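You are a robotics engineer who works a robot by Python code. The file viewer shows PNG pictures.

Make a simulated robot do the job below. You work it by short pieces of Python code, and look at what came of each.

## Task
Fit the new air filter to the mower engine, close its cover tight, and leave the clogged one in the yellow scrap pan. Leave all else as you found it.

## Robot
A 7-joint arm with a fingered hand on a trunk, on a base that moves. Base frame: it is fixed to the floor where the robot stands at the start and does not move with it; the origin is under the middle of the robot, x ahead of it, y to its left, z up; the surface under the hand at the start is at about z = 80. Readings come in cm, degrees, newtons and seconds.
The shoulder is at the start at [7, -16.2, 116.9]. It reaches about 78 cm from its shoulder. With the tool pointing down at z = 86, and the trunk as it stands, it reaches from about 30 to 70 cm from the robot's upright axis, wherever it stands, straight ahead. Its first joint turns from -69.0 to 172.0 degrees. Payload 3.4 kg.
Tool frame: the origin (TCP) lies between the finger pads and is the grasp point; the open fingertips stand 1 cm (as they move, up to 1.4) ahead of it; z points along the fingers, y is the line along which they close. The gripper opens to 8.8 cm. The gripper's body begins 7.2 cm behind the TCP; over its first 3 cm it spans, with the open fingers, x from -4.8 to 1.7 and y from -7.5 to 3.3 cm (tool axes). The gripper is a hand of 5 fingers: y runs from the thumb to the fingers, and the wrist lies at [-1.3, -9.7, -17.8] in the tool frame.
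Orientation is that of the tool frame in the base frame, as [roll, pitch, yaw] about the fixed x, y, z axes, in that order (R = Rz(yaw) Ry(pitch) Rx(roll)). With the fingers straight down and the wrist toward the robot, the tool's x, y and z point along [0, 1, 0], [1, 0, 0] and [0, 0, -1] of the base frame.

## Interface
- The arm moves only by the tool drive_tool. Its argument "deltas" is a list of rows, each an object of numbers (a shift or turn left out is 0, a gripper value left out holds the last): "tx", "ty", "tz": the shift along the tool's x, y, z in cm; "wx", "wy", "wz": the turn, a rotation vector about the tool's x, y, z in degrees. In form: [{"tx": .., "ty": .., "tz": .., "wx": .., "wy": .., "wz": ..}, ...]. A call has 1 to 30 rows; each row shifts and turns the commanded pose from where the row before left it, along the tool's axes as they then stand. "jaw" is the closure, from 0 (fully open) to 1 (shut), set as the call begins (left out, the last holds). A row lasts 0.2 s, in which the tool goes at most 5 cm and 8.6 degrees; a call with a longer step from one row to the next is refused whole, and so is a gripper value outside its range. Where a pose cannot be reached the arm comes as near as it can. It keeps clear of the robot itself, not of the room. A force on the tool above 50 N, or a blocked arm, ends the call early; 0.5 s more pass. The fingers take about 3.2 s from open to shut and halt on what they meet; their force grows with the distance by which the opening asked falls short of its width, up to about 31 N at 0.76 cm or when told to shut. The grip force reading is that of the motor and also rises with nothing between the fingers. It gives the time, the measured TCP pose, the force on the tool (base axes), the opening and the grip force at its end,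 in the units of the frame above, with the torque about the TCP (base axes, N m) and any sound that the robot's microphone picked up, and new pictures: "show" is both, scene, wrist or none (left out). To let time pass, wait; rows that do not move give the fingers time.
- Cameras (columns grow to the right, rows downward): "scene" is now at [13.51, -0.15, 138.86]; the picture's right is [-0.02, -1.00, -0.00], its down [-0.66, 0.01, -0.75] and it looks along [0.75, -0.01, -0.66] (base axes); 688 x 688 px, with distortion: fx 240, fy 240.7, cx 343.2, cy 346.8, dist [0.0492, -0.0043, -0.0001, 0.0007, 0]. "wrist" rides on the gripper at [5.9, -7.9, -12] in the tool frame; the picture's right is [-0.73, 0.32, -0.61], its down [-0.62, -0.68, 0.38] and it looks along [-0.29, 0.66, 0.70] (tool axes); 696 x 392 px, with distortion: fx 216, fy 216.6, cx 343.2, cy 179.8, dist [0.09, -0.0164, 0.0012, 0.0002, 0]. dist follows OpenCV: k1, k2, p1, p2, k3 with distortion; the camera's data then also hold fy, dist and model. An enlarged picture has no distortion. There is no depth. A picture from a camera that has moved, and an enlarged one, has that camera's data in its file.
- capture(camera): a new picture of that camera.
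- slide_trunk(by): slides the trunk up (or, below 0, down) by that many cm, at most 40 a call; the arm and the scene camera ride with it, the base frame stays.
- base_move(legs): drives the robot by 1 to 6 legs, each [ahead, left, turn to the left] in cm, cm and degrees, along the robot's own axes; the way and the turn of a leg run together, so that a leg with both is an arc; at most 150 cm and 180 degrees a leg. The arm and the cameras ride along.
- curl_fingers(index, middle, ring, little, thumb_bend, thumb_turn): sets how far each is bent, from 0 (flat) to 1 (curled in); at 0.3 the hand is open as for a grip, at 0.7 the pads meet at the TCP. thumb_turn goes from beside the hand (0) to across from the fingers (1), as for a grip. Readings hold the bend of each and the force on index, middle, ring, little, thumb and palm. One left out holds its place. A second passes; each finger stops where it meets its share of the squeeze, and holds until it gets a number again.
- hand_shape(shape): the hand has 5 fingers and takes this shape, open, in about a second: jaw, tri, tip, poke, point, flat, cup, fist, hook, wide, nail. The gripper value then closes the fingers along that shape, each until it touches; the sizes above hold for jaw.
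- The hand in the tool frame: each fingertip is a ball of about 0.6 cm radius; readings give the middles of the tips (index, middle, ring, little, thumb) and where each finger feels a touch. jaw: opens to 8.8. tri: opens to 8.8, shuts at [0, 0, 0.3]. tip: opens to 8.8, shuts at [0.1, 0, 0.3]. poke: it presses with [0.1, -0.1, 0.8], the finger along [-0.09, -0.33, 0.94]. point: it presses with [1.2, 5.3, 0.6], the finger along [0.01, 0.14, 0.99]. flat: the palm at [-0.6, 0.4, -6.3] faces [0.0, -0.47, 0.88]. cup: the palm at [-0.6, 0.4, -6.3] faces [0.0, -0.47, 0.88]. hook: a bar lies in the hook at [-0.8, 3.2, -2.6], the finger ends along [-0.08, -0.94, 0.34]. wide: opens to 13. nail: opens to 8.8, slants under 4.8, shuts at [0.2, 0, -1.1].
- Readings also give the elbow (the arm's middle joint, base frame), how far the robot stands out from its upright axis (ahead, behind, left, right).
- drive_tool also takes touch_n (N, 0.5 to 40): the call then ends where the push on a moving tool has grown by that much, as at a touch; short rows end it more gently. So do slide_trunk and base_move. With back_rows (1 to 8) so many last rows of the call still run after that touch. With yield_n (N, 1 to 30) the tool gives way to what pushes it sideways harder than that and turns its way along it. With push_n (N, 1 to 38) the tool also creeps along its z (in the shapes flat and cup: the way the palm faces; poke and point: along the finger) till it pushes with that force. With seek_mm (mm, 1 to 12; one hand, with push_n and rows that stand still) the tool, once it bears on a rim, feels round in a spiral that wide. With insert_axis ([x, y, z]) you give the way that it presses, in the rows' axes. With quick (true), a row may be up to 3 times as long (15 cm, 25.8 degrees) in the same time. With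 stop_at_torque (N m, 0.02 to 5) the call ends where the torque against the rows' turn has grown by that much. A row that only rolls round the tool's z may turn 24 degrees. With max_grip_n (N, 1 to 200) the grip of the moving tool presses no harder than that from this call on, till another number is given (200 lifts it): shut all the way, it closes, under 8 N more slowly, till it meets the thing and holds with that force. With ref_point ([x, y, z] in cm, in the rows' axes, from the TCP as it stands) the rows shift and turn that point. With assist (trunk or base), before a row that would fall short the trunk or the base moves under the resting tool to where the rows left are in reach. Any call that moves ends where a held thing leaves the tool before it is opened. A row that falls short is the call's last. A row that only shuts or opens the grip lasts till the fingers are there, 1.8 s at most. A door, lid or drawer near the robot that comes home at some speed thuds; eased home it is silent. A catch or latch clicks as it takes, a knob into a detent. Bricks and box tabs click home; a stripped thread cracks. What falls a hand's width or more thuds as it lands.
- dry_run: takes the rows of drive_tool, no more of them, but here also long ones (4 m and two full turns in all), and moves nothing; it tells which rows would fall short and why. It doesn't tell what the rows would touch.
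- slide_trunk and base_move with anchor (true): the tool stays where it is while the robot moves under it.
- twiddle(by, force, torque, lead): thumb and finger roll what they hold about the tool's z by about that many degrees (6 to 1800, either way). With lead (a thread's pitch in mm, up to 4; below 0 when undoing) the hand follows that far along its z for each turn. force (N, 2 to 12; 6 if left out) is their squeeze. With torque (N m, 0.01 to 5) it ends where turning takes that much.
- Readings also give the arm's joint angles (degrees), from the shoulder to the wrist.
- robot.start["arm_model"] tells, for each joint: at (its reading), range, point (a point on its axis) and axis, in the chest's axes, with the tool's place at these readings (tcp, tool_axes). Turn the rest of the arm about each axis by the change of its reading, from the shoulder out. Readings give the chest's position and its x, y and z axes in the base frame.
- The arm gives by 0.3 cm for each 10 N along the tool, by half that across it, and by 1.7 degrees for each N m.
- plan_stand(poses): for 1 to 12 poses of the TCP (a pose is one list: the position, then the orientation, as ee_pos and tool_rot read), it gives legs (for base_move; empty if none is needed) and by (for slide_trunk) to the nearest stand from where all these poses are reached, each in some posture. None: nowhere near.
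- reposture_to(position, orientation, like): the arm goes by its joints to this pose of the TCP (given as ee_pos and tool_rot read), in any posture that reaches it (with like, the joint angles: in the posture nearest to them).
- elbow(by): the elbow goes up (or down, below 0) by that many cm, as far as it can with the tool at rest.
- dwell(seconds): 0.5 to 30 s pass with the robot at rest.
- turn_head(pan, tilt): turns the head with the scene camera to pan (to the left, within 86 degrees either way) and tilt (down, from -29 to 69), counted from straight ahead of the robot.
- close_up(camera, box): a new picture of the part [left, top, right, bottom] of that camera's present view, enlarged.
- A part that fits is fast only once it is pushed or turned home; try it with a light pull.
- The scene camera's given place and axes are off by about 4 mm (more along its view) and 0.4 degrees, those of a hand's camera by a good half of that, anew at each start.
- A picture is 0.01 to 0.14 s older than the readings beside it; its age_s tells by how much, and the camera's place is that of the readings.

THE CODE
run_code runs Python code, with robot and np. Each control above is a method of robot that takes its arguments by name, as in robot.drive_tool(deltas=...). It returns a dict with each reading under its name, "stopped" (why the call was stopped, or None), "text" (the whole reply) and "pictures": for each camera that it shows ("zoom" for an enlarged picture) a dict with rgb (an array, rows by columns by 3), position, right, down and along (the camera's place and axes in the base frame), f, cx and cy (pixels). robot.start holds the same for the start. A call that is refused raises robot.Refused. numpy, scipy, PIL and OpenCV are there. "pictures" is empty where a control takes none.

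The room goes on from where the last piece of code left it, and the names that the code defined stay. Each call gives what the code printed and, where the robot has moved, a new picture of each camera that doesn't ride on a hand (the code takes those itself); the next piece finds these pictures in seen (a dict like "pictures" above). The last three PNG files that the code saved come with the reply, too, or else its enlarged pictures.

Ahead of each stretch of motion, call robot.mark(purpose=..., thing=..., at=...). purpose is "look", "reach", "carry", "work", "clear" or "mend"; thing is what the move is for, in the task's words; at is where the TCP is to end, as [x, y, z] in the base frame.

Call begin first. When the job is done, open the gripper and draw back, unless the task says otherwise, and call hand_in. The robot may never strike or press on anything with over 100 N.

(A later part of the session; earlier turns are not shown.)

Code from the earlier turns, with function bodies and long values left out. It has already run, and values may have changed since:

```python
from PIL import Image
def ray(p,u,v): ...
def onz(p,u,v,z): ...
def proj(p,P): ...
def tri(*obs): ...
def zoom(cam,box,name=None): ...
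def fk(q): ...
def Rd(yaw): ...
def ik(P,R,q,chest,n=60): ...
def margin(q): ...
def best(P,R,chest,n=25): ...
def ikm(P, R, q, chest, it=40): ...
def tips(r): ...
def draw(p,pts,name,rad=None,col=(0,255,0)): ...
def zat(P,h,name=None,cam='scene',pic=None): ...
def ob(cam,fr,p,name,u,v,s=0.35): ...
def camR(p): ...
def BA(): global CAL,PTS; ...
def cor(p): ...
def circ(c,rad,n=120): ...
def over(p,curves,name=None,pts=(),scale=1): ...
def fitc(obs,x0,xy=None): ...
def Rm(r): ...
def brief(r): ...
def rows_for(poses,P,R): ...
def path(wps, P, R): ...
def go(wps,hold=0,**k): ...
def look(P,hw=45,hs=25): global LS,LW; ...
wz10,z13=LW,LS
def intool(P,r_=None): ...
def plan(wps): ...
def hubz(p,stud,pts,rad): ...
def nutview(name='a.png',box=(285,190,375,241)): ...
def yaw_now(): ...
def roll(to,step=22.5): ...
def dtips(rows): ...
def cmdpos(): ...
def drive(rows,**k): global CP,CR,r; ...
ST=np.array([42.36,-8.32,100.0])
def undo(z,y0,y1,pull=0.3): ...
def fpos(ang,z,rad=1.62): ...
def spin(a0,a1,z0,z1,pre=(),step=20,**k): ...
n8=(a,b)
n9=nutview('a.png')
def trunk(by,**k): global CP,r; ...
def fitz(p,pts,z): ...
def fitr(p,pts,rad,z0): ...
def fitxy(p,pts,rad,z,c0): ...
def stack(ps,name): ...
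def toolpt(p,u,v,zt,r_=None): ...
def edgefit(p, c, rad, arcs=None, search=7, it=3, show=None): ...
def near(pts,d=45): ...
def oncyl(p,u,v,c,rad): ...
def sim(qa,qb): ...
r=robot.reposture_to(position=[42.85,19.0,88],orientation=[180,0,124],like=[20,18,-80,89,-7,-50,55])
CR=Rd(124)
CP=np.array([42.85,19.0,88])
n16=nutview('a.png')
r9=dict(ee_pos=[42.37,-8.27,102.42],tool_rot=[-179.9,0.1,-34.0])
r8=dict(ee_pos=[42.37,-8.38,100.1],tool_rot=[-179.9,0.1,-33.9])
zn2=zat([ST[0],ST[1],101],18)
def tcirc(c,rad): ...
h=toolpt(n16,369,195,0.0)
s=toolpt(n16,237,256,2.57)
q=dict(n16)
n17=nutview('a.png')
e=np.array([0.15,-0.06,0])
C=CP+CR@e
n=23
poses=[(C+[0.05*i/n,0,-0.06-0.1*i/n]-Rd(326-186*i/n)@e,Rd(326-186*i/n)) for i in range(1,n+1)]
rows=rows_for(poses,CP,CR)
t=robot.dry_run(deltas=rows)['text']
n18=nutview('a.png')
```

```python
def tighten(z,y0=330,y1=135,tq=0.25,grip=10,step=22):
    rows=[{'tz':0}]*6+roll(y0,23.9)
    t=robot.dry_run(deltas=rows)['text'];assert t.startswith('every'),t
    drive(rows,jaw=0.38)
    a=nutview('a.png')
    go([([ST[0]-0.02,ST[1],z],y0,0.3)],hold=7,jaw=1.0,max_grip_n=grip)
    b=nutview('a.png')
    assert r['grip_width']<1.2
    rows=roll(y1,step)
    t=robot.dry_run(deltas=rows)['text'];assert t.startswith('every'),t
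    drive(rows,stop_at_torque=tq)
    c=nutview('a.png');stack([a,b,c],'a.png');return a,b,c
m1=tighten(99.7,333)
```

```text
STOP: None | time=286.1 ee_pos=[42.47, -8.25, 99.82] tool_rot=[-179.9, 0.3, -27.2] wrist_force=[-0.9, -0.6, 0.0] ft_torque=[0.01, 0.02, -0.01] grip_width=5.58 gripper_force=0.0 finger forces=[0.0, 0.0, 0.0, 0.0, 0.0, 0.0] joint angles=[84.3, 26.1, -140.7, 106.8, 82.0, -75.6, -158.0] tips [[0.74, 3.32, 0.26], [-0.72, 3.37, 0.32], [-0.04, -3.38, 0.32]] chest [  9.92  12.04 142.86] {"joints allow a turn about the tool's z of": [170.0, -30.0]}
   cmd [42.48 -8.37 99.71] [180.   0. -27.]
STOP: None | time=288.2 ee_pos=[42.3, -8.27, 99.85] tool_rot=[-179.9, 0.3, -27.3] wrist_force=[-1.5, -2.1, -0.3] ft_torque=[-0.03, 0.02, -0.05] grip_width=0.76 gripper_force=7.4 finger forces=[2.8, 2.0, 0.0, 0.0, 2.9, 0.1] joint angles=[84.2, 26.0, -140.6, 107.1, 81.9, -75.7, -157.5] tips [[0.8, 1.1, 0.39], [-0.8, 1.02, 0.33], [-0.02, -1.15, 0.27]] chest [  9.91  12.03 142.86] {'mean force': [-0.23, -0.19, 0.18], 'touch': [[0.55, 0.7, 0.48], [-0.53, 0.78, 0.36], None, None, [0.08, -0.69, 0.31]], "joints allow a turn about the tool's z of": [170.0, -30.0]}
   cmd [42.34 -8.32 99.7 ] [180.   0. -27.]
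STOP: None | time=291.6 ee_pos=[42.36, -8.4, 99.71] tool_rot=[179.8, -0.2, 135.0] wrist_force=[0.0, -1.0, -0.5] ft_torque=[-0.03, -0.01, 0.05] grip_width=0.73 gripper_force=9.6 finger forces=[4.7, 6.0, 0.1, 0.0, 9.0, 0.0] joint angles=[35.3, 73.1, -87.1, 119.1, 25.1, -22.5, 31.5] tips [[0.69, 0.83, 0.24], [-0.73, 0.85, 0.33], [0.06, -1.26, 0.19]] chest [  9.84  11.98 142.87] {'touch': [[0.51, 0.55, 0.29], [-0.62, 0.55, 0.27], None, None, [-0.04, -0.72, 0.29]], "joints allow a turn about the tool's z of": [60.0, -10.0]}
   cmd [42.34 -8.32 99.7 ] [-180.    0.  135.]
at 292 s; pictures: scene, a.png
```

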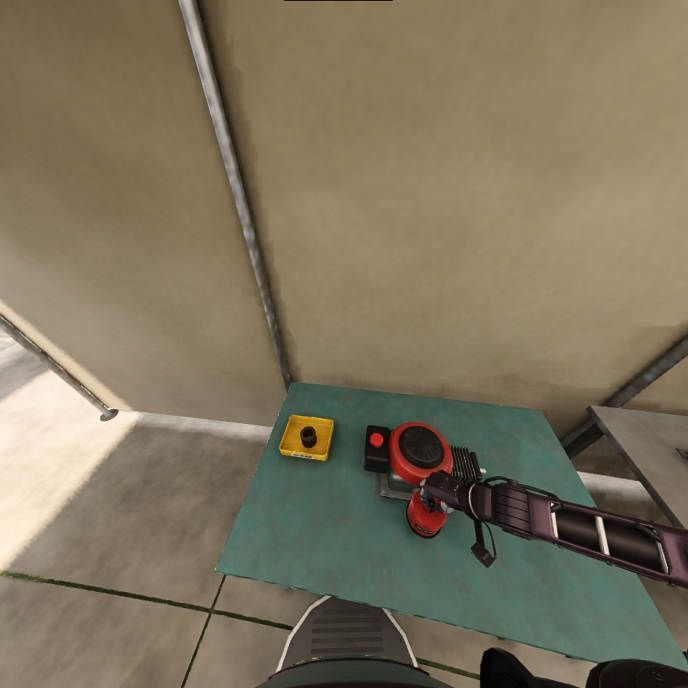

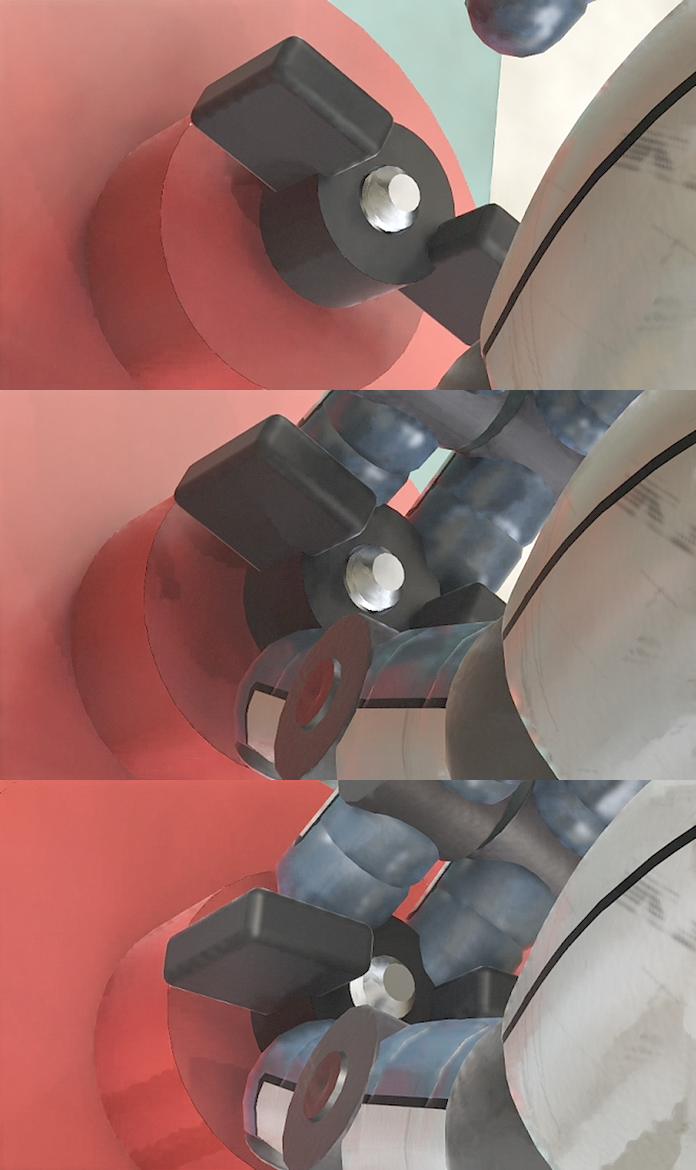

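```python
def wing(p,a,b,z=99.1):
    p=cor(p);a=onz(p,*a,z);b=onz(p,*b,z);return np.degrees(np.arctan2(*(b-a)[1::-1]))%360
print(wing(m1[0],(276,191),(192,116)),wing(m1[2],(265,235),(166,205)))
m2=tighten(99.58,338,122,grip=13)
```

```text
328.079420726657 155.19062561304918
STOP: None | time=296.9 ee_pos=[42.48, -8.23, 99.9] tool_rot=[-179.8, 0.2, -21.6] wrist_force=[0.1, -0.8, 0.5] ft_torque=[0.02, 0.0, 0.01] grip_width=5.62 gripper_force=0.0 finger forces=[0.1, 0.0, 0.0, 0.0, 0.0, 0.1] joint angles=[84.9, 25.0, -142.5, 109.0, 78.5, -75.3, -158.6] tips [[0.68, 3.27, 0.44], [-0.67, 3.27, 0.37], [-0.02, -3.4, 0.33]] chest [  9.94  12.2  142.86] {"joints allow a turn about the tool's z of": [170.0, -30.0]}
   cmd [42.34 -8.32 99.7 ] [180.   0. -22.]
STOP: None | time=299.1 ee_pos=[42.27, -8.32, 99.79] tool_rot=[-179.9, 0.1, -22.0] wrist_force=[-1.7, -2.2, -0.8] ft_torque=[-0.01, -0.04, 0.0] grip_width=0.66 gripper_force=9.6 finger forces=[3.7, 2.3, 0.0, 0.0, 3.5, 0.0] joint angles=[84.5, 24.8, -142.4, 108.6, 78.7, -75.3, -158.4] tips [[0.85, 1.14, 0.34], [-0.8, 0.96, 0.41], [-0.1, -1.14, 0.23]] chest [  9.95  12.18 142.86] {'mean force': [-0.33, -0.5, 0.08], 'touch': [[0.56, 0.63, 0.38], [-0.58, 0.65, 0.36], None, None, [0.08, -0.75, 0.33]], "joints allow a turn about the tool's z of": [170.0, -30.0]}
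   cmd [42.34 -8.32 99.58] [180.   0. -22.]
STOP: None | time=302.2 ee_pos=[42.18, -8.25, 99.74] tool_rot=[179.9, -0.2, 122.2] wrist_force=[1.1, 0.7, 0.2] ft_torque=[0.01, -0.04, 0.02] grip_width=0.55 gripper_force=13.3 finger forces=[8.0, 7.5, 0.0, 0.1, 11.5, 0.0] joint angles=[25.3, 72.1, -78.4, 122.1, 9.2, -31.4, 53.4] tips [[0.66, 0.66, 0.39], [-0.84, 0.87, 0.31], [-0.08, -1.12, 0.12]] chest [  9.74  12.03 142.96] {'touch': [[0.53, 0.43, 0.4], [-0.75, 0.53, 0.43], None, None, [-0.08, -0.67, 0.21]], "joints allow a turn about the tool's z of": [50.0, -20.0]}
   cmd [42.34 -8.32 99.58] [180.   0. 122.]
at 302 s; pictures: scene, a.png
```

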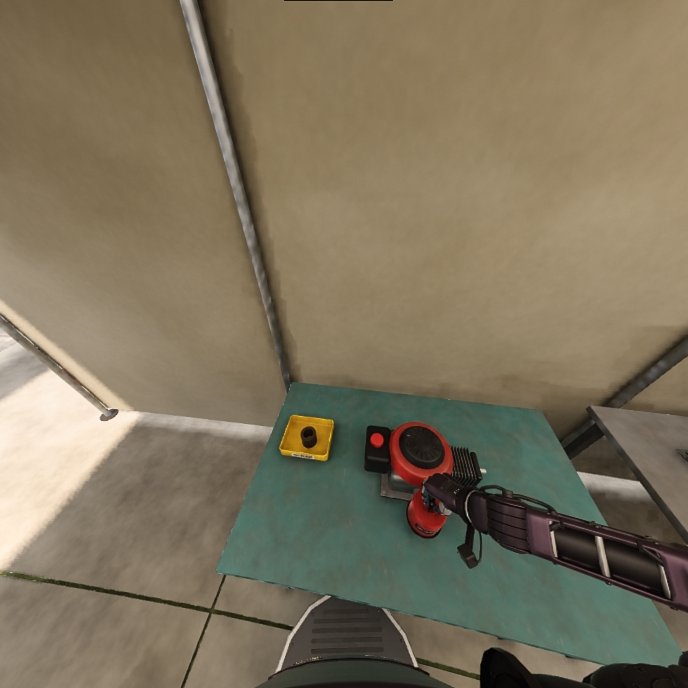

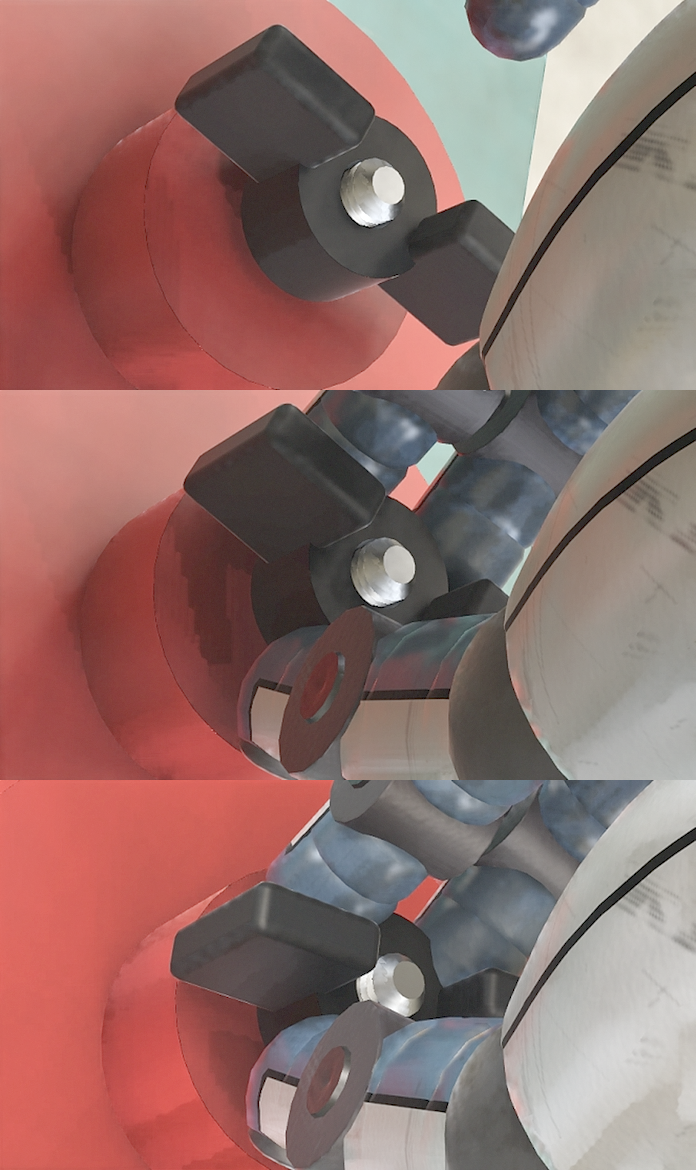

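```python
M=[]
for z,y0,y1 in[(99.56,325,118),(99.54,321,116),(99.52,319,116)]:
    M.append(tighten(z,y0,y1,grip=13))
    if r['stopped']:break
stack([m[0] for m in M]+[M[-1][2]],'a.png')
```

```text
STOP: None | time=307.4 ee_pos=[42.17, -8.29, 99.66] tool_rot=[180.0, -0.1, -34.9] wrist_force=[-0.6, 0.2, -0.4] ft_torque=[0.01, -0.05, -0.02] grip_width=5.4 gripper_force=0.1 finger forces=[0.0, 0.0, 0.1, 0.0, 0.1, 0.1] joint angles=[83.1, 27.7, -138.5, 105.1, 85.2, -75.7, -154.8] tips [[0.79, 3.28, 0.38], [-0.75, 3.41, 0.31], [0.03, -3.38, 0.21]] chest [  9.93  12.11 142.8 ] {"joints allow a turn about the tool's z of": [160.0, -40.0]}
   cmd [42.34 -8.32 99.58] [180.   0. -35.]
STOP: None | time=311.1 ee_pos=[42.18, -8.33, 99.62] tool_rot=[180.0, 0.0, -35.0] wrist_force=[-2.3, -1.5, -0.3] ft_torque=[-0.01, 0.03, 0.02] grip_width=0.65 gripper_force=13.0 finger forces=[8.2, 7.1, 0.1, 0.0, 11.0, 0.0] joint angles=[83.1, 27.7, -138.4, 104.8, 85.4, -75.7, -155.0] tips [[0.71, 0.99, 0.31], [-0.95, 0.57, 0.35], [-0.06, -1.12, 0.2]] chest [  9.83  12.08 142.88] {'mean force': [-2.32, -1.03, -0.07], 'touch': [[0.57, 0.7, 0.23], [-0.69, 0.3, 0.35], None, None, [0.07, -0.63, 0.19]], "joints allow a turn about the tool's z of": [160.0, -40.0]}
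   cmd [42.34 -8.32 99.56] [180.   0. -35.]
STOP: None | time=314.5 ee_pos=[42.52, -8.47, 99.58] tool_rot=[179.7, -0.1, 117.6] wrist_force=[1.1, -3.3, 0.0] ft_torque=[0.01, -0.02, 0.0] grip_width=0.55 gripper_force=13.0 finger forces=[7.9, 6.3, 0.1, 0.1, 13.4, 0.0] joint angles=[21.2, 71.3, -74.1, 122.9, 6.3, -35.1, 58.0] tips [[0.83, 0.97, 0.4], [-0.8, 0.61, 0.36], [-0.06, -1.12, 0.2]] chest [  9.84  11.99 142.86] {'touch': [[0.67, 0.61, 0.36], [-0.75, 0.32, 0.28], None, None, [0.13, -0.73, 0.25]], "joints allow a turn about the tool's z of": [50.0, -20.0]}
   cmd [42.34 -8.32 99.56] [-180.    0.  118.]
STOP: None | time=319.6 ee_pos=[42.43, -8.39, 99.8] tool_rot=[180.0, 0.4, -38.8] wrist_force=[0.4, -0.8, -0.6] ft_torque=[-0.01, 0.03, 0.01] grip_width=5.69 gripper_force=0.1 finger forces=[0.0, 0.0, 0.0, 0.0, 0.0, 0.1] joint angles=[82.7, 28.6, -137.2, 103.3, 87.7, -75.8, -154.8] tips [[0.79, 3.4, 0.39], [-0.67, 3.25, 0.34], [0.02, -3.55, 0.27]] chest [  9.78  12.19 142.91] {"joints allow a turn about the tool's z of": [160.0, -40.0]}
   cmd [42.34 -8.32 99.56] [180.   0. -39.]
STOP: None | time=323.8 ee_pos=[42.34, -8.32, 99.65] tool_rot=[-180.0, 0.2, -39.1] wrist_force=[-2.3, -0.5, 0.6] ft_torque=[-0.01, 0.0, -0.02] grip_width=0.63 gripper_force=10.6 finger forces=[8.0, 6.3, 0.1, 0.0, 9.9, 0.0] joint angles=[82.6, 28.6, -137.2, 103.3, 87.7, -75.8, -154.4] tips [[0.83, 1.05, 0.39], [-0.8, 0.74, 0.34], [0.05, -1.12, 0.14]] chest [  9.76  12.14 142.89] {'mean force': [-2.18, -0.56, -0.11], 'touch': [[0.6, 0.62, 0.36], [-0.55, 0.44, 0.44], None, None, [0.0, -0.67, 0.21]], "joints allow a turn about the tool's z of": [160.0, -40.0]}
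   cmd [42.34 -8.32 99.54] [180.   0. -39.]
STOP: None | time=327.2 ee_pos=[42.42, -8.4, 99.63] tool_rot=[180.0, -0.2, 115.9] wrist_force=[0.3, -1.8, -0.1] ft_torque=[-0.02, -0.01, 0.03] grip_width=0.7 gripper_force=13.0 finger forces=[8.4, 6.3, 0.1, 0.0, 11.9, 0.0] joint angles=[19.7, 70.9, -72.7, 123.7, 5.7, -37.1, 59.4] tips [[0.68, 0.95, 0.33], [-0.8, 0.74, 0.34], [-0.02, -1.02, 0.21]] chest [  9.9   11.96 142.96] {'touch': [[0.5, 0.56, 0.28], [-0.6, 0.53, 0.35], None, None, [-0.04, -0.76, 0.2]], "joints allow a turn about the tool's z of": [40.0, -20.0]}
   cmd [42.34 -8.32 99.54] [180.   0. 116.]
STOP: None | time=332.3 ee_pos=[42.29, -8.28, 99.8] tool_rot=[179.8, 0.1, -40.8] wrist_force=[0.2, 0.7, -0.2] ft_torque=[-0.01, 0.01, 0.01] grip_width=5.54 gripper_force=0.1 finger forces=[0.0, 0.0, 0.0, 0.0, 0.0, 0.0] joint angles=[81.8, 29.6, -135.6, 103.0, 87.8, -76.8, -154.0] tips [[0.75, 3.26, 0.36], [-0.62, 3.32, 0.28], [0.04, -3.3, 0.28]] chest [  9.85  12.13 142.75] {"joints allow a turn about the tool's z of": [160.0, -50.0]}
   cmd [42.34 -8.32 99.54] [180.   0. -41.]
STOP: None | time=335.9 ee_pos=[42.26, -8.18, 99.64] tool_rot=[179.9, 0.2, -41.0] wrist_force=[-1.4, 3.1, -0.1] ft_torque=[-0.03, 0.05, 0.02] grip_width=0.95 gripper_force=13.0 finger forces=[5.4, 6.7, 0.0, 0.0, 10.9, 0.1] joint angles=[81.6, 29.5, -135.5, 102.9, 87.9, -76.7, -153.8] tips [[0.73, 1.18, 0.33], [-0.76, 0.63, 0.15], [0.01, -0.97, 0.15]] chest [  9.79  12.05 142.88] {'mean force': [-2.56, 3.82, 0.02], 'touch': [[0.66, 0.87, 0.29], [-0.44, 0.34, 0.51], None, None, [0.12, -0.72, 0.22]], "joints allow a turn about the tool's z of": [160.0, -50.0]}
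   cmd [42.34 -8.32 99.52] [180.   0. -41.]
STOP: None | time=339.2 ee_pos=[42.36, -8.75, 99.5] tool_rot=[179.7, 0.3, 115.8] wrist_force=[1.8, -7.8, 0.6] ft_torque=[-0.03, -0.01, 0.05] grip_width=0.86 gripper_force=13.6 finger forces=[5.4, 4.8, 0.1, 0.0, 13.2, 0.0] joint angles=[19.5, 71.0, -72.5, 123.6, 5.0, -37.2, 59.7] tips [[0.67, 1.03, 0.21], [-0.81, 0.62, 0.27], [-0.09, -1.07, 0.19]] chest [  9.83  11.65 142.93] {'touch': [[0.6, 0.66, 0.23], [-0.62, 0.4, 0.29], None, None, [-0.03, -0.6, 0.23]], "joints allow a turn about the tool's z of": [40.0, -20.0]}
   cmd [42.34 -8.32 99.52] [180.   0. 116.]
at 339 s; pictures: scene, a.png
```

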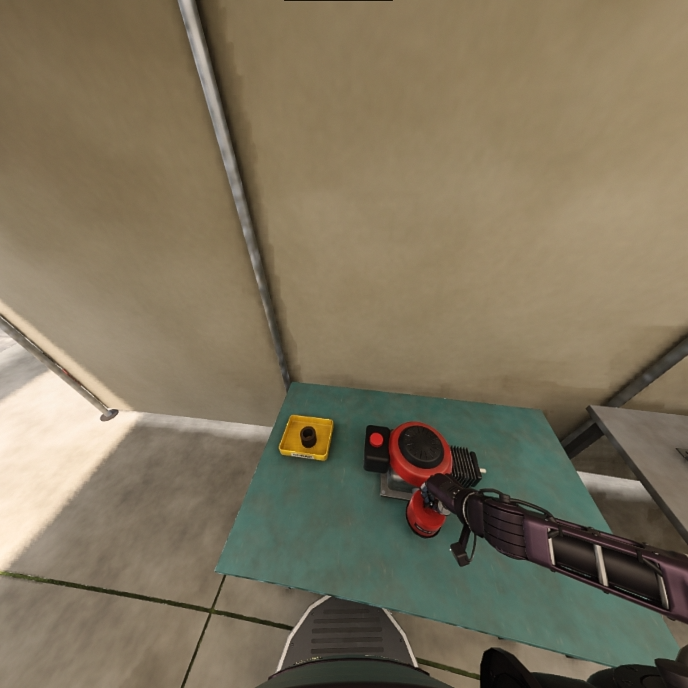

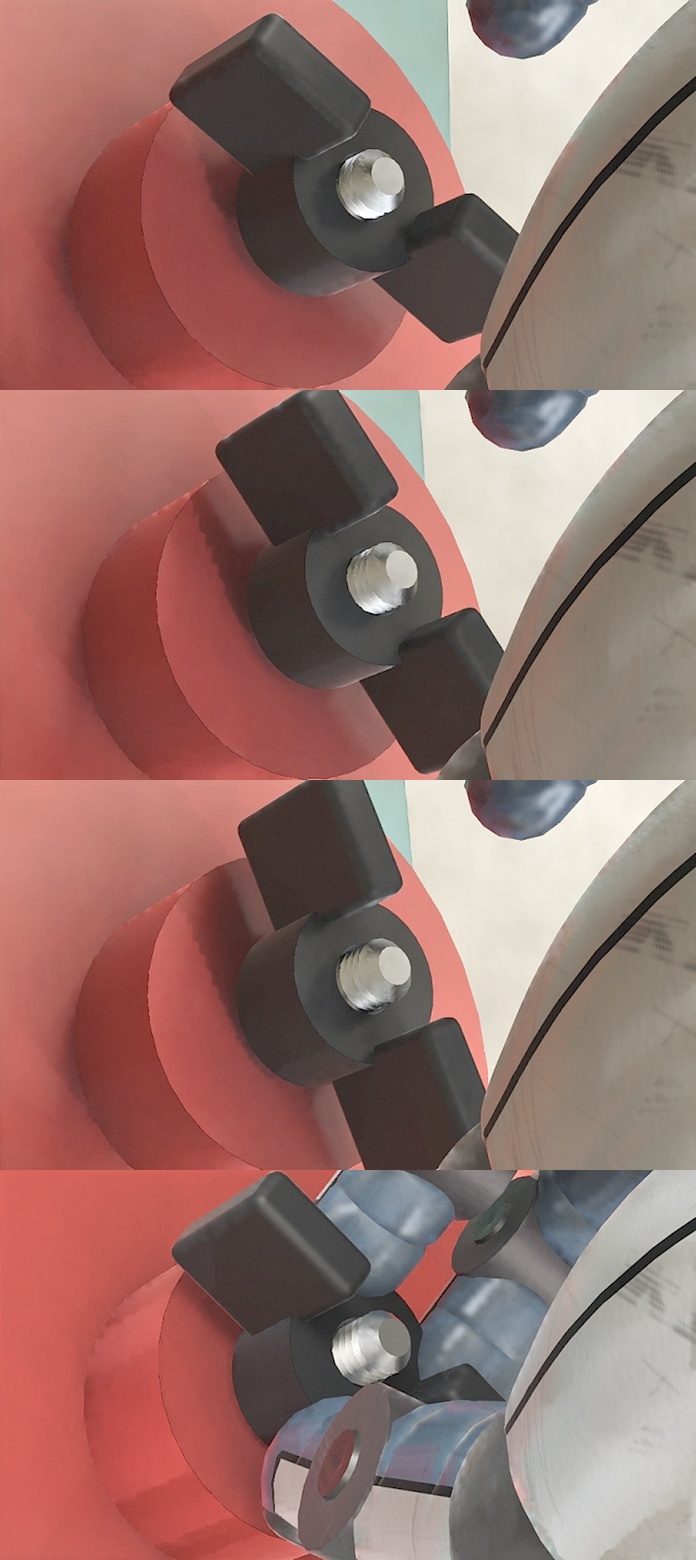

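```python
print(wing(M[-1][2],(254,164),(173,84),98.9))
m6=tighten(99.52,293,100,grip=13)
```

```text
107.71728928038077
STOP: None | time=345.4 ee_pos=[42.34, -8.25, 99.78] tool_rot=[179.9, 0.3, -67.1] wrist_force=[-0.4, 0.5, 0.3] ft_torque=[0.02, 0.0, -0.02] grip_width=5.28 gripper_force=0.1 finger forces=[0.0, 0.0, 0.0, 0.1, 0.0, 0.0] joint angles=[79.1, 35.2, -129.2, 96.4, 99.6, -75.0, -145.4] tips [[0.81, 3.31, 0.32], [-0.65, 3.36, 0.32], [0.03, -3.4, 0.16]] chest [  9.89  12.13 142.72] {"joints allow a turn about the tool's z of": [130.0, -70.0]}
   cmd [42.34 -8.32 99.52] [180.   0. -67.]
STOP: None | time=349.1 ee_pos=[42.34, -8.26, 99.74] tool_rot=[180.0, 0.0, -67.3] wrist_force=[-1.0, -0.4, 0.0] ft_torque=[0.02, 0.0, 0.03] grip_width=1.0 gripper_force=9.1 finger forces=[4.6, 3.7, 0.0, 0.0, 7.2, 0.0] joint angles=[79.0, 35.1, -129.2, 96.3, 99.6, -75.0, -145.2] tips [[0.8, 1.09, 0.31], [-0.78, 0.8, 0.25], [0.09, -1.1, 0.19]] chest [  9.89  12.09 142.72] {'mean force': [-0.58, -0.08, 0.02], 'touch': [[0.59, 0.81, 0.31], [-0.57, 0.44, 0.33], None, None, [0.09, -0.66, 0.15]], "joints allow a turn about the tool's z of": [130.0, -70.0]}
   cmd [42.34 -8.32 99.52] [180.   0. -67.]
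STOP: None | time=352.2 ee_pos=[42.31, -8.6, 99.66] tool_rot=[179.8, 0.2, 99.6] wrist_force=[1.2, -4.5, -1.4] ft_torque=[0.0, -0.02, 0.03] grip_width=0.78 gripper_force=13.4 finger forces=[7.1, 6.9, 0.0, 0.1, 11.0, 0.0] joint angles=[12.7, 67.6, -66.5, 126.8, -1.7, -51.6, 74.3] tips [[0.85, 0.97, 0.27], [-0.72, 0.67, 0.22], [-0.05, -0.95, 0.17]] chest [  9.83  11.97 142.7 ] {'touch': [[0.59, 0.67, 0.29], [-0.47, 0.47, 0.39], None, None, [0.09, -0.74, 0.22]], "joints allow a turn about the tool's z of": [30.0, -40.0]}
   cmd [42.34 -8.32 99.52] [180.   0. 100.]
at 352 s; pictures: scene, a.png
```

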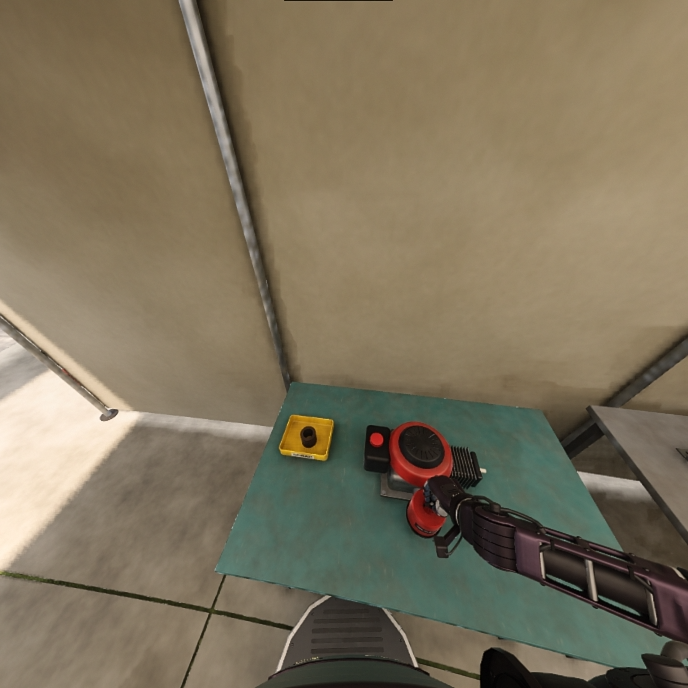

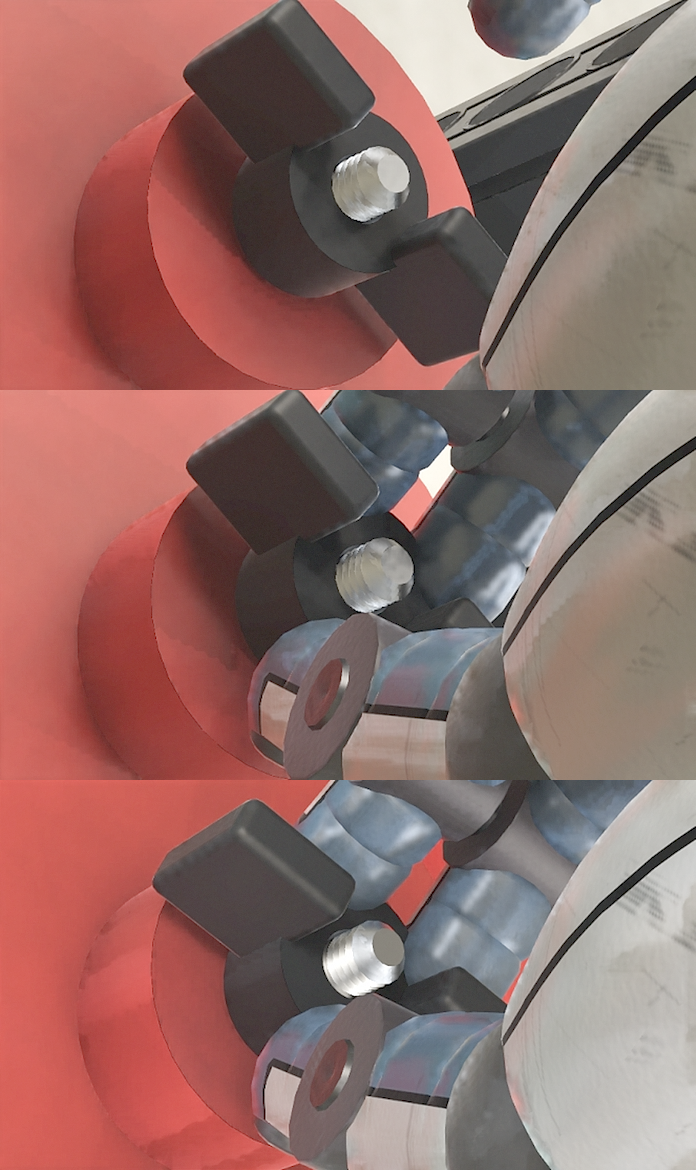

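```python
print(wing(m6[2],(243,177),(155,106),98.85))
rows=[{'tz':0}]*6+roll(277,23.9)
t=robot.dry_run(deltas=rows)['text'];assert t.startswith('every'),t
drive(rows,jaw=0.38);print(cmdpos())
a=nutview('a.png')
go([([ST[0],ST[1],99.37],277,0.3)],hold=9,jaw=1.0,max_grip_n=16)
b=nutview('a.png');stack([a,b],'a.png')
```

```text
97.95540609657792
STOP: None | time=357.0 ee_pos=[42.41, -8.43, 99.55] tool_rot=[180.0, 0.3, -83.0] wrist_force=[0.0, 0.4, -0.2] ft_torque=[-0.01, -0.02, 0.02] grip_width=5.57 gripper_force=0.1 finger forces=[0.0, 0.1, 0.1, 0.0, 0.0, 0.0] joint angles=[75.6, 40.0, -123.2, 93.6, 103.8, -74.4, -139.1] tips [[0.76, 3.26, 0.42], [-0.72, 3.42, 0.29], [0.04, -3.35, 0.26]] chest [  9.89  12.   142.97] {"joints allow a turn about the tool's z of": [110.0, -90.0]}
   cmd [42.34 -8.32 99.52] [180.   0. -83.]
[42.34 -8.3  99.62]
STOP: None | time=359.4 ee_pos=[42.48, -8.2, 99.48] tool_rot=[-179.9, 0.1, -83.0] wrist_force=[-1.9, 0.0, 0.1] ft_torque=[-0.01, 0.01, -0.02] grip_width=0.59 gripper_force=15.3 finger forces=[10.2, 5.9, 0.1, 0.0, 12.9, 0.0] joint angles=[75.4, 39.8, -123.1, 93.5, 103.6, -74.2, -138.6] tips [[0.78, 0.87, 0.44], [-0.85, 0.67, 0.15], [-0.14, -1.09, 0.24]] chest [  9.88  11.98 142.96] {'mean force': [-0.74, 0.08, 0.38], 'touch': [[0.76, 0.6, 0.48], [-0.67, 0.35, 0.25], None, None, [0.02, -0.84, 0.18]], "joints allow a turn about the tool's z of": [110.0, -90.0]}
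   cmd [42.36 -8.32 99.37] [180.   0. -83.]
at 359 s; pictures: scene, a.png
```

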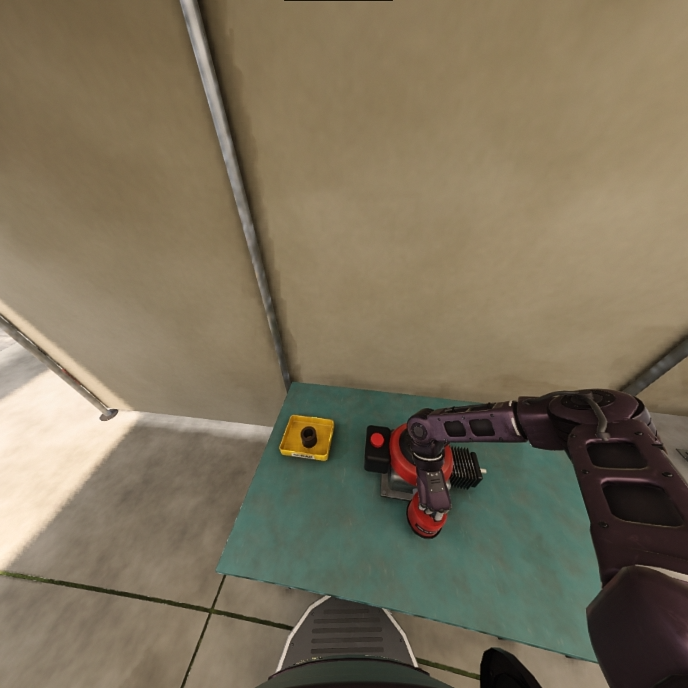

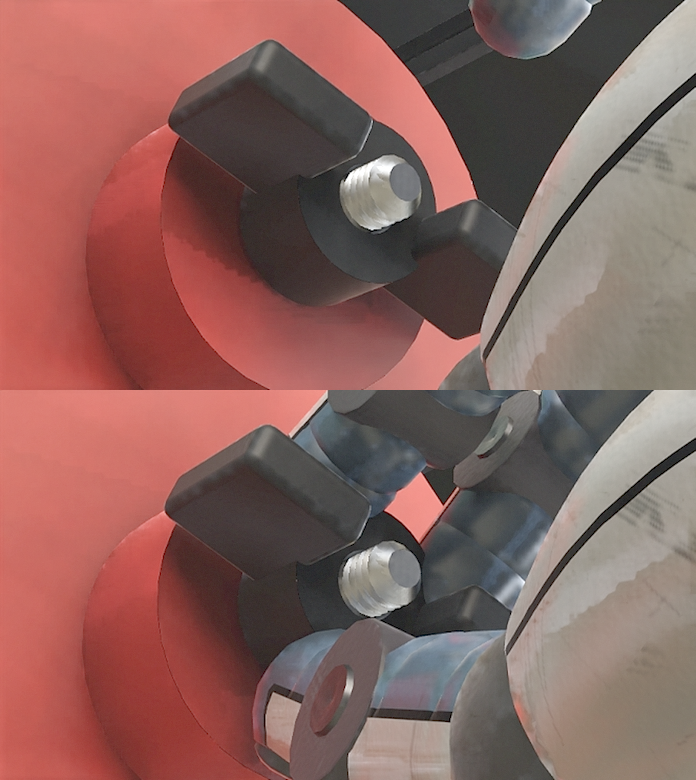

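```python
rows=[{'wz':10}]*7+[{'wz':6}]*17
t=robot.dry_run(deltas=rows)['text'];print(t);assert t.startswith('every')
drive(rows,stop_at_torque=0.18);print(r['text'])
c=nutview('a.png');stack([b,c],'a.png');m7=c
zat([ST[0],ST[1],95],32,'b.png');
```

```text
every row is in reach
fingertips at the last pose, as now bent (base frame): [[43.0, -7.3, 99.1], [43.3, -9.0, 99.3], [42.3, -10.5, 104.5], [42.5, -11.4, 104.9], [41.3, -8.7, 99.3]]
STOP: None | time=364.6 ee_pos=[42.29, -8.49, 99.5] tool_rot=[179.5, 0.2, 105.1] wrist_force=[0.8, -2.7, 0.8] ft_torque=[-0.21, -0.11, 0.04] grip_width=0.06 gripper_force=15.5 finger forces=[22.8, 34.6, 0.0, 0.1, 18.0, 0.0] joint angles=[15.2, 68.7, -69.1, 125.9, -0.6, -47.0, 70.5] tips [[0.87, 0.66, 0.34], [-0.84, 0.75, 0.38], [0.82, -0.86, 0.16]] chest [  9.74  11.88 142.75] {'touch': [[0.67, 0.46, 0.33], [-0.49, 0.62, 0.89], None, None, [0.83, -0.51, 0.28]], "joints allow a turn about the tool's z of": [30.0, -40.0]}
   cmd [42.36 -8.32 99.37] [180.   0. 105.]
time: 364.6
ee_pos: [42.29, -8.49, 99.5]
tool_rot: [179.5, 0.2, 105.1]
wrist_force: [0.8, -2.7, 0.8]
ft_torque: [-0.21, -0.11, 0.04]
grip_width: 0.06
gripper_force: 15.5
shape: tri
bend: [0.67, 0.67, 1.0, 1.0, 0.68, 0.97]
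finger forces: [22.8, 34.6, 0.0, 0.1, 18.0, 0.0]
fingertips: [[0.87, 0.66, 0.34], [-0.84, 0.75, 0.38], [-2.05, -0.41, -5.52], [-3.1, -0.46, -5.92], [0.82, -0.86, 0.16]]
touch: [[0.67, 0.46, 0.33], [-0.49, 0.62, 0.89], -, -, [0.83, -0.51, 0.28]]
joint angles: [15.2, 68.7, -69.1, 125.9, -0.6, -47.0, 70.5]
elbow: [21.39, -31.73, 129.76]
joints allow a turn about the tool's z of: [30.0, -40.0]
trunk travel left (down, up): [-91.4, 2.6]
robot x, y, heading: [9.88, 12.3, 0.0]
stands out: [36.9, 26.1, 26.1, 51.2]
chest position: [9.74, 11.88, 142.75]
chest axes: [[1.0, 0.0, 0.0], [0.0, 1.0, 0.0025], [0.0, -0.0025, 1.0]]
head pan, tilt: [-0.9, 41.4]
at 365 s; pictures: scene, a.png, b.png
```

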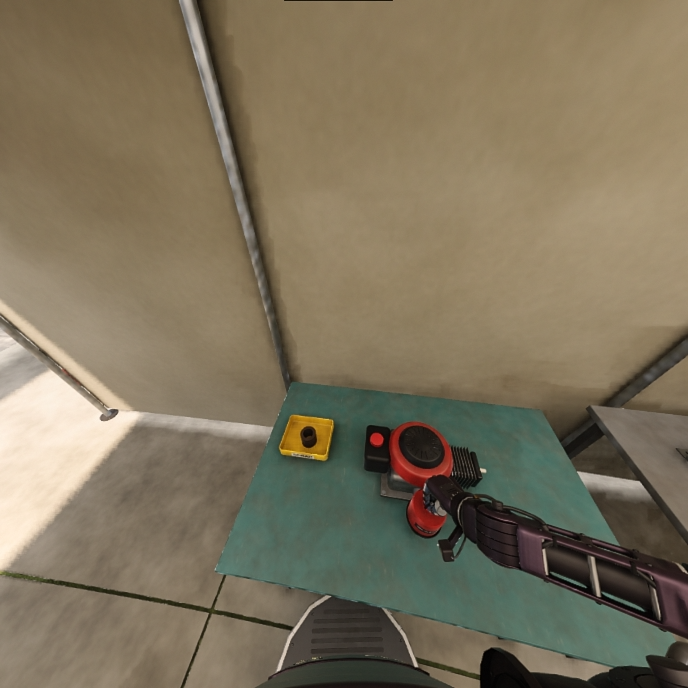

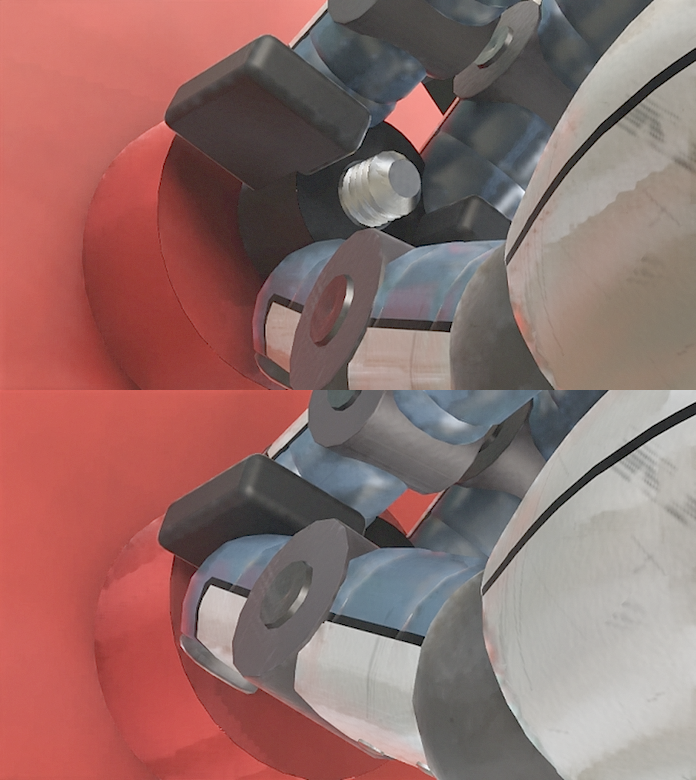

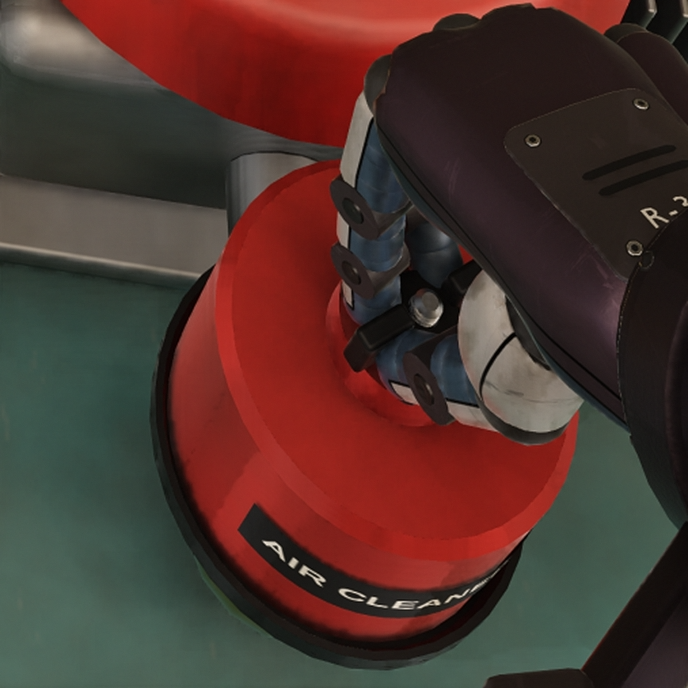

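```python
drive([{'tz':0}]*6+[{'tz':-0.1}]*2,jaw=0.38)
m8=nutview('a.png');zs8=zat([ST[0],ST[1],99.5],25,'b.png')
w8=zat([ST[0],ST[1],99.5],45,None,'wrist');stack([wz10,w8],'c.png')
```

```text
STOP: None | time=368.1 ee_pos=[42.4, -8.33, 99.71] tool_rot=[179.8, -0.1, 105.1] wrist_force=[0.3, 0.3, -0.1] ft_torque=[0.05, -0.05, 0.0] grip_width=5.39 gripper_force=0.1 finger forces=[0.0, 0.0, 0.0, 0.0, 0.0, 0.1] joint angles=[15.5, 68.8, -69.0, 126.0, 0.1, -46.9, 70.2] tips [[0.8, 3.26, 0.28], [-0.83, 3.34, 0.25], [0.11, -3.4, 0.23]] chest [  9.83  11.95 142.83] {"joints allow a turn about the tool's z of": [30.0, -40.0]}
   cmd [42.36 -8.32 99.57] [180.   0. 105.]
at 368 s; pictures: scene, a.png, b.png, c.png
```

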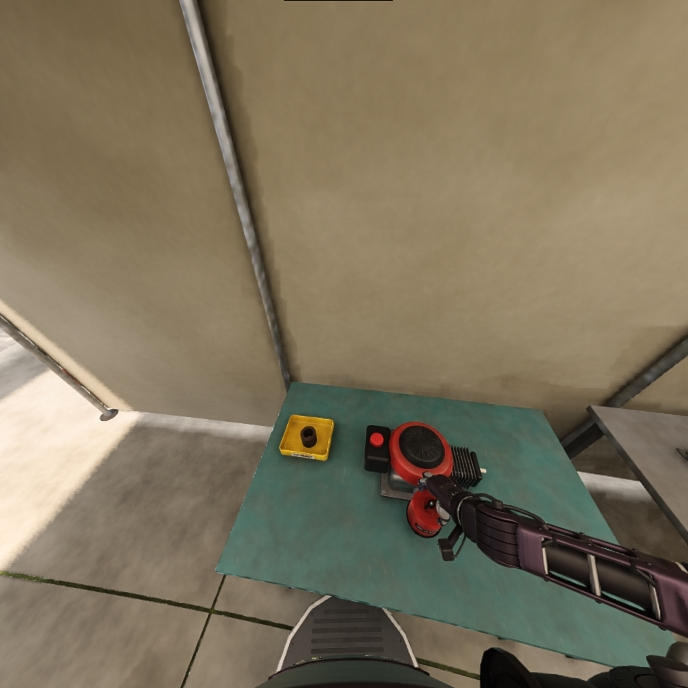

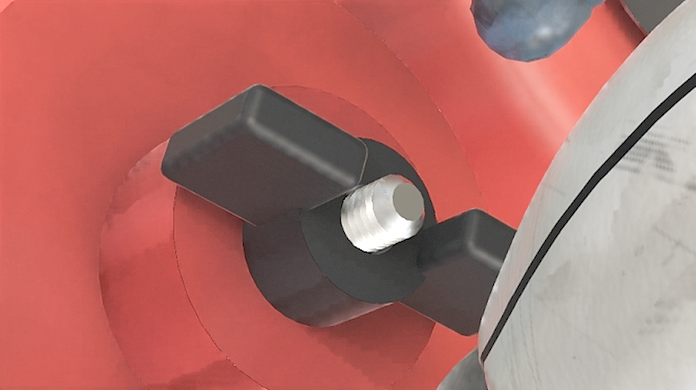

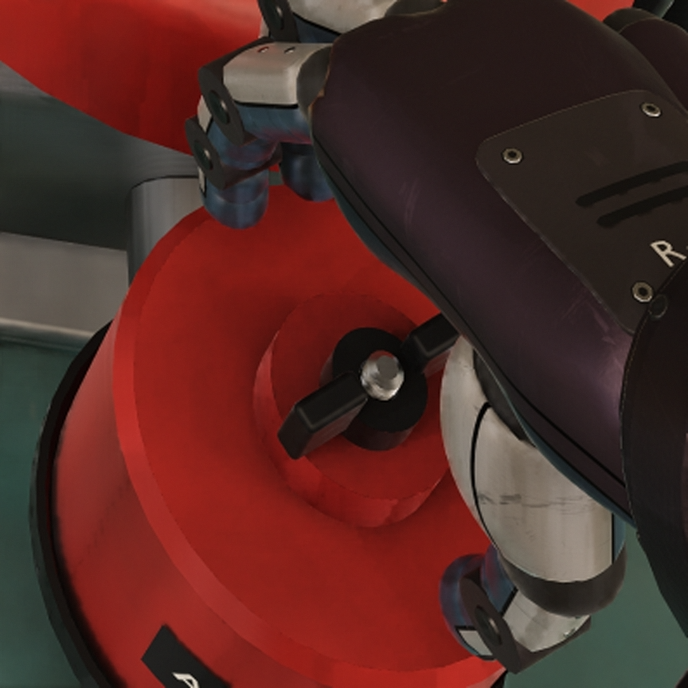

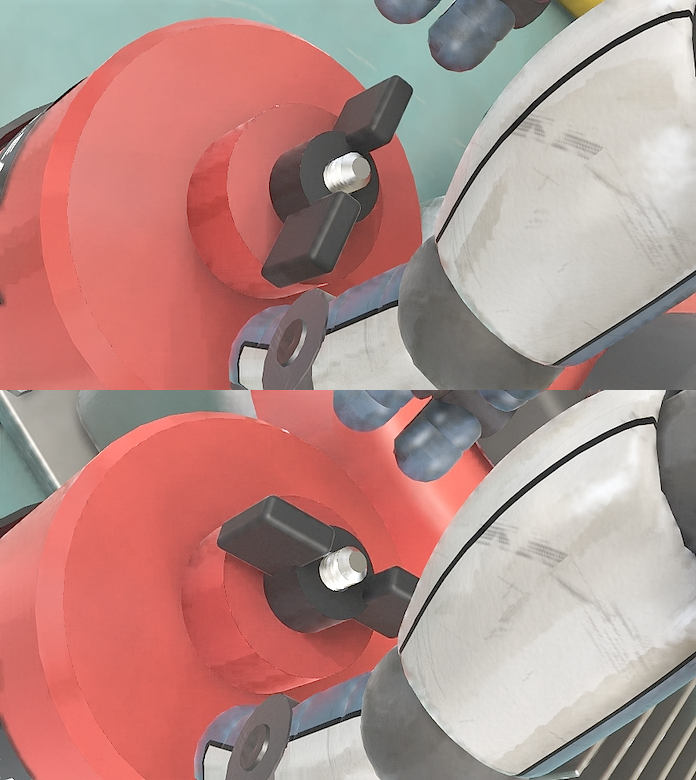

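```python
wd=wing(m8,(253,225),(163,175),98.8);p=cor(zs8);a=onz(p,305,420,100.2);b=onz(p,387,371,100.2);print(wd,np.degrees(np.arctan2(*(a-b)[1::-1])))
Y=round((wd+np.degrees(np.arctan2(*(a-b)[1::-1])))/2)+90;print(Y)
rows=roll(Y,22)
t=robot.dry_run(deltas=rows)['text'];assert t.startswith('every'),t
drive(rows+[{'tz':-0.25}])
print(cmdpos())
w9=zat([ST[0],ST[1],99.5],45,None,'wrist');stack([wz10,w9],'c.png');m9=nutview('a.png')
```

```text
113.34677072634588 113.6538184027099
204
STOP: None | time=370.1 ee_pos=[42.26, -8.36, 99.94] tool_rot=[179.7, 0.0, -156.2] wrist_force=[-0.3, -0.2, 0.6] ft_torque=[0.03, -0.01, 0.01] grip_width=5.39 gripper_force=0.1 finger forces=[0.0, 0.0, 0.0, 0.0, 0.0, 0.0] joint angles=[63.3, 61.2, -107.3, 98.9, 115.3, -47.6, -98.3] tips [[0.8, 3.26, 0.28], [-0.83, 3.34, 0.25], [0.11, -3.4, 0.23]] chest [  9.78  11.91 142.9 ] {"joints allow a turn about the tool's z of": [40.0, -160.0]}
   cmd [42.36 -8.32 99.82] [-180.    0. -156.]
[42.35 -8.26 99.93]
at 370 s; pictures: scene, c.png, a.png
```

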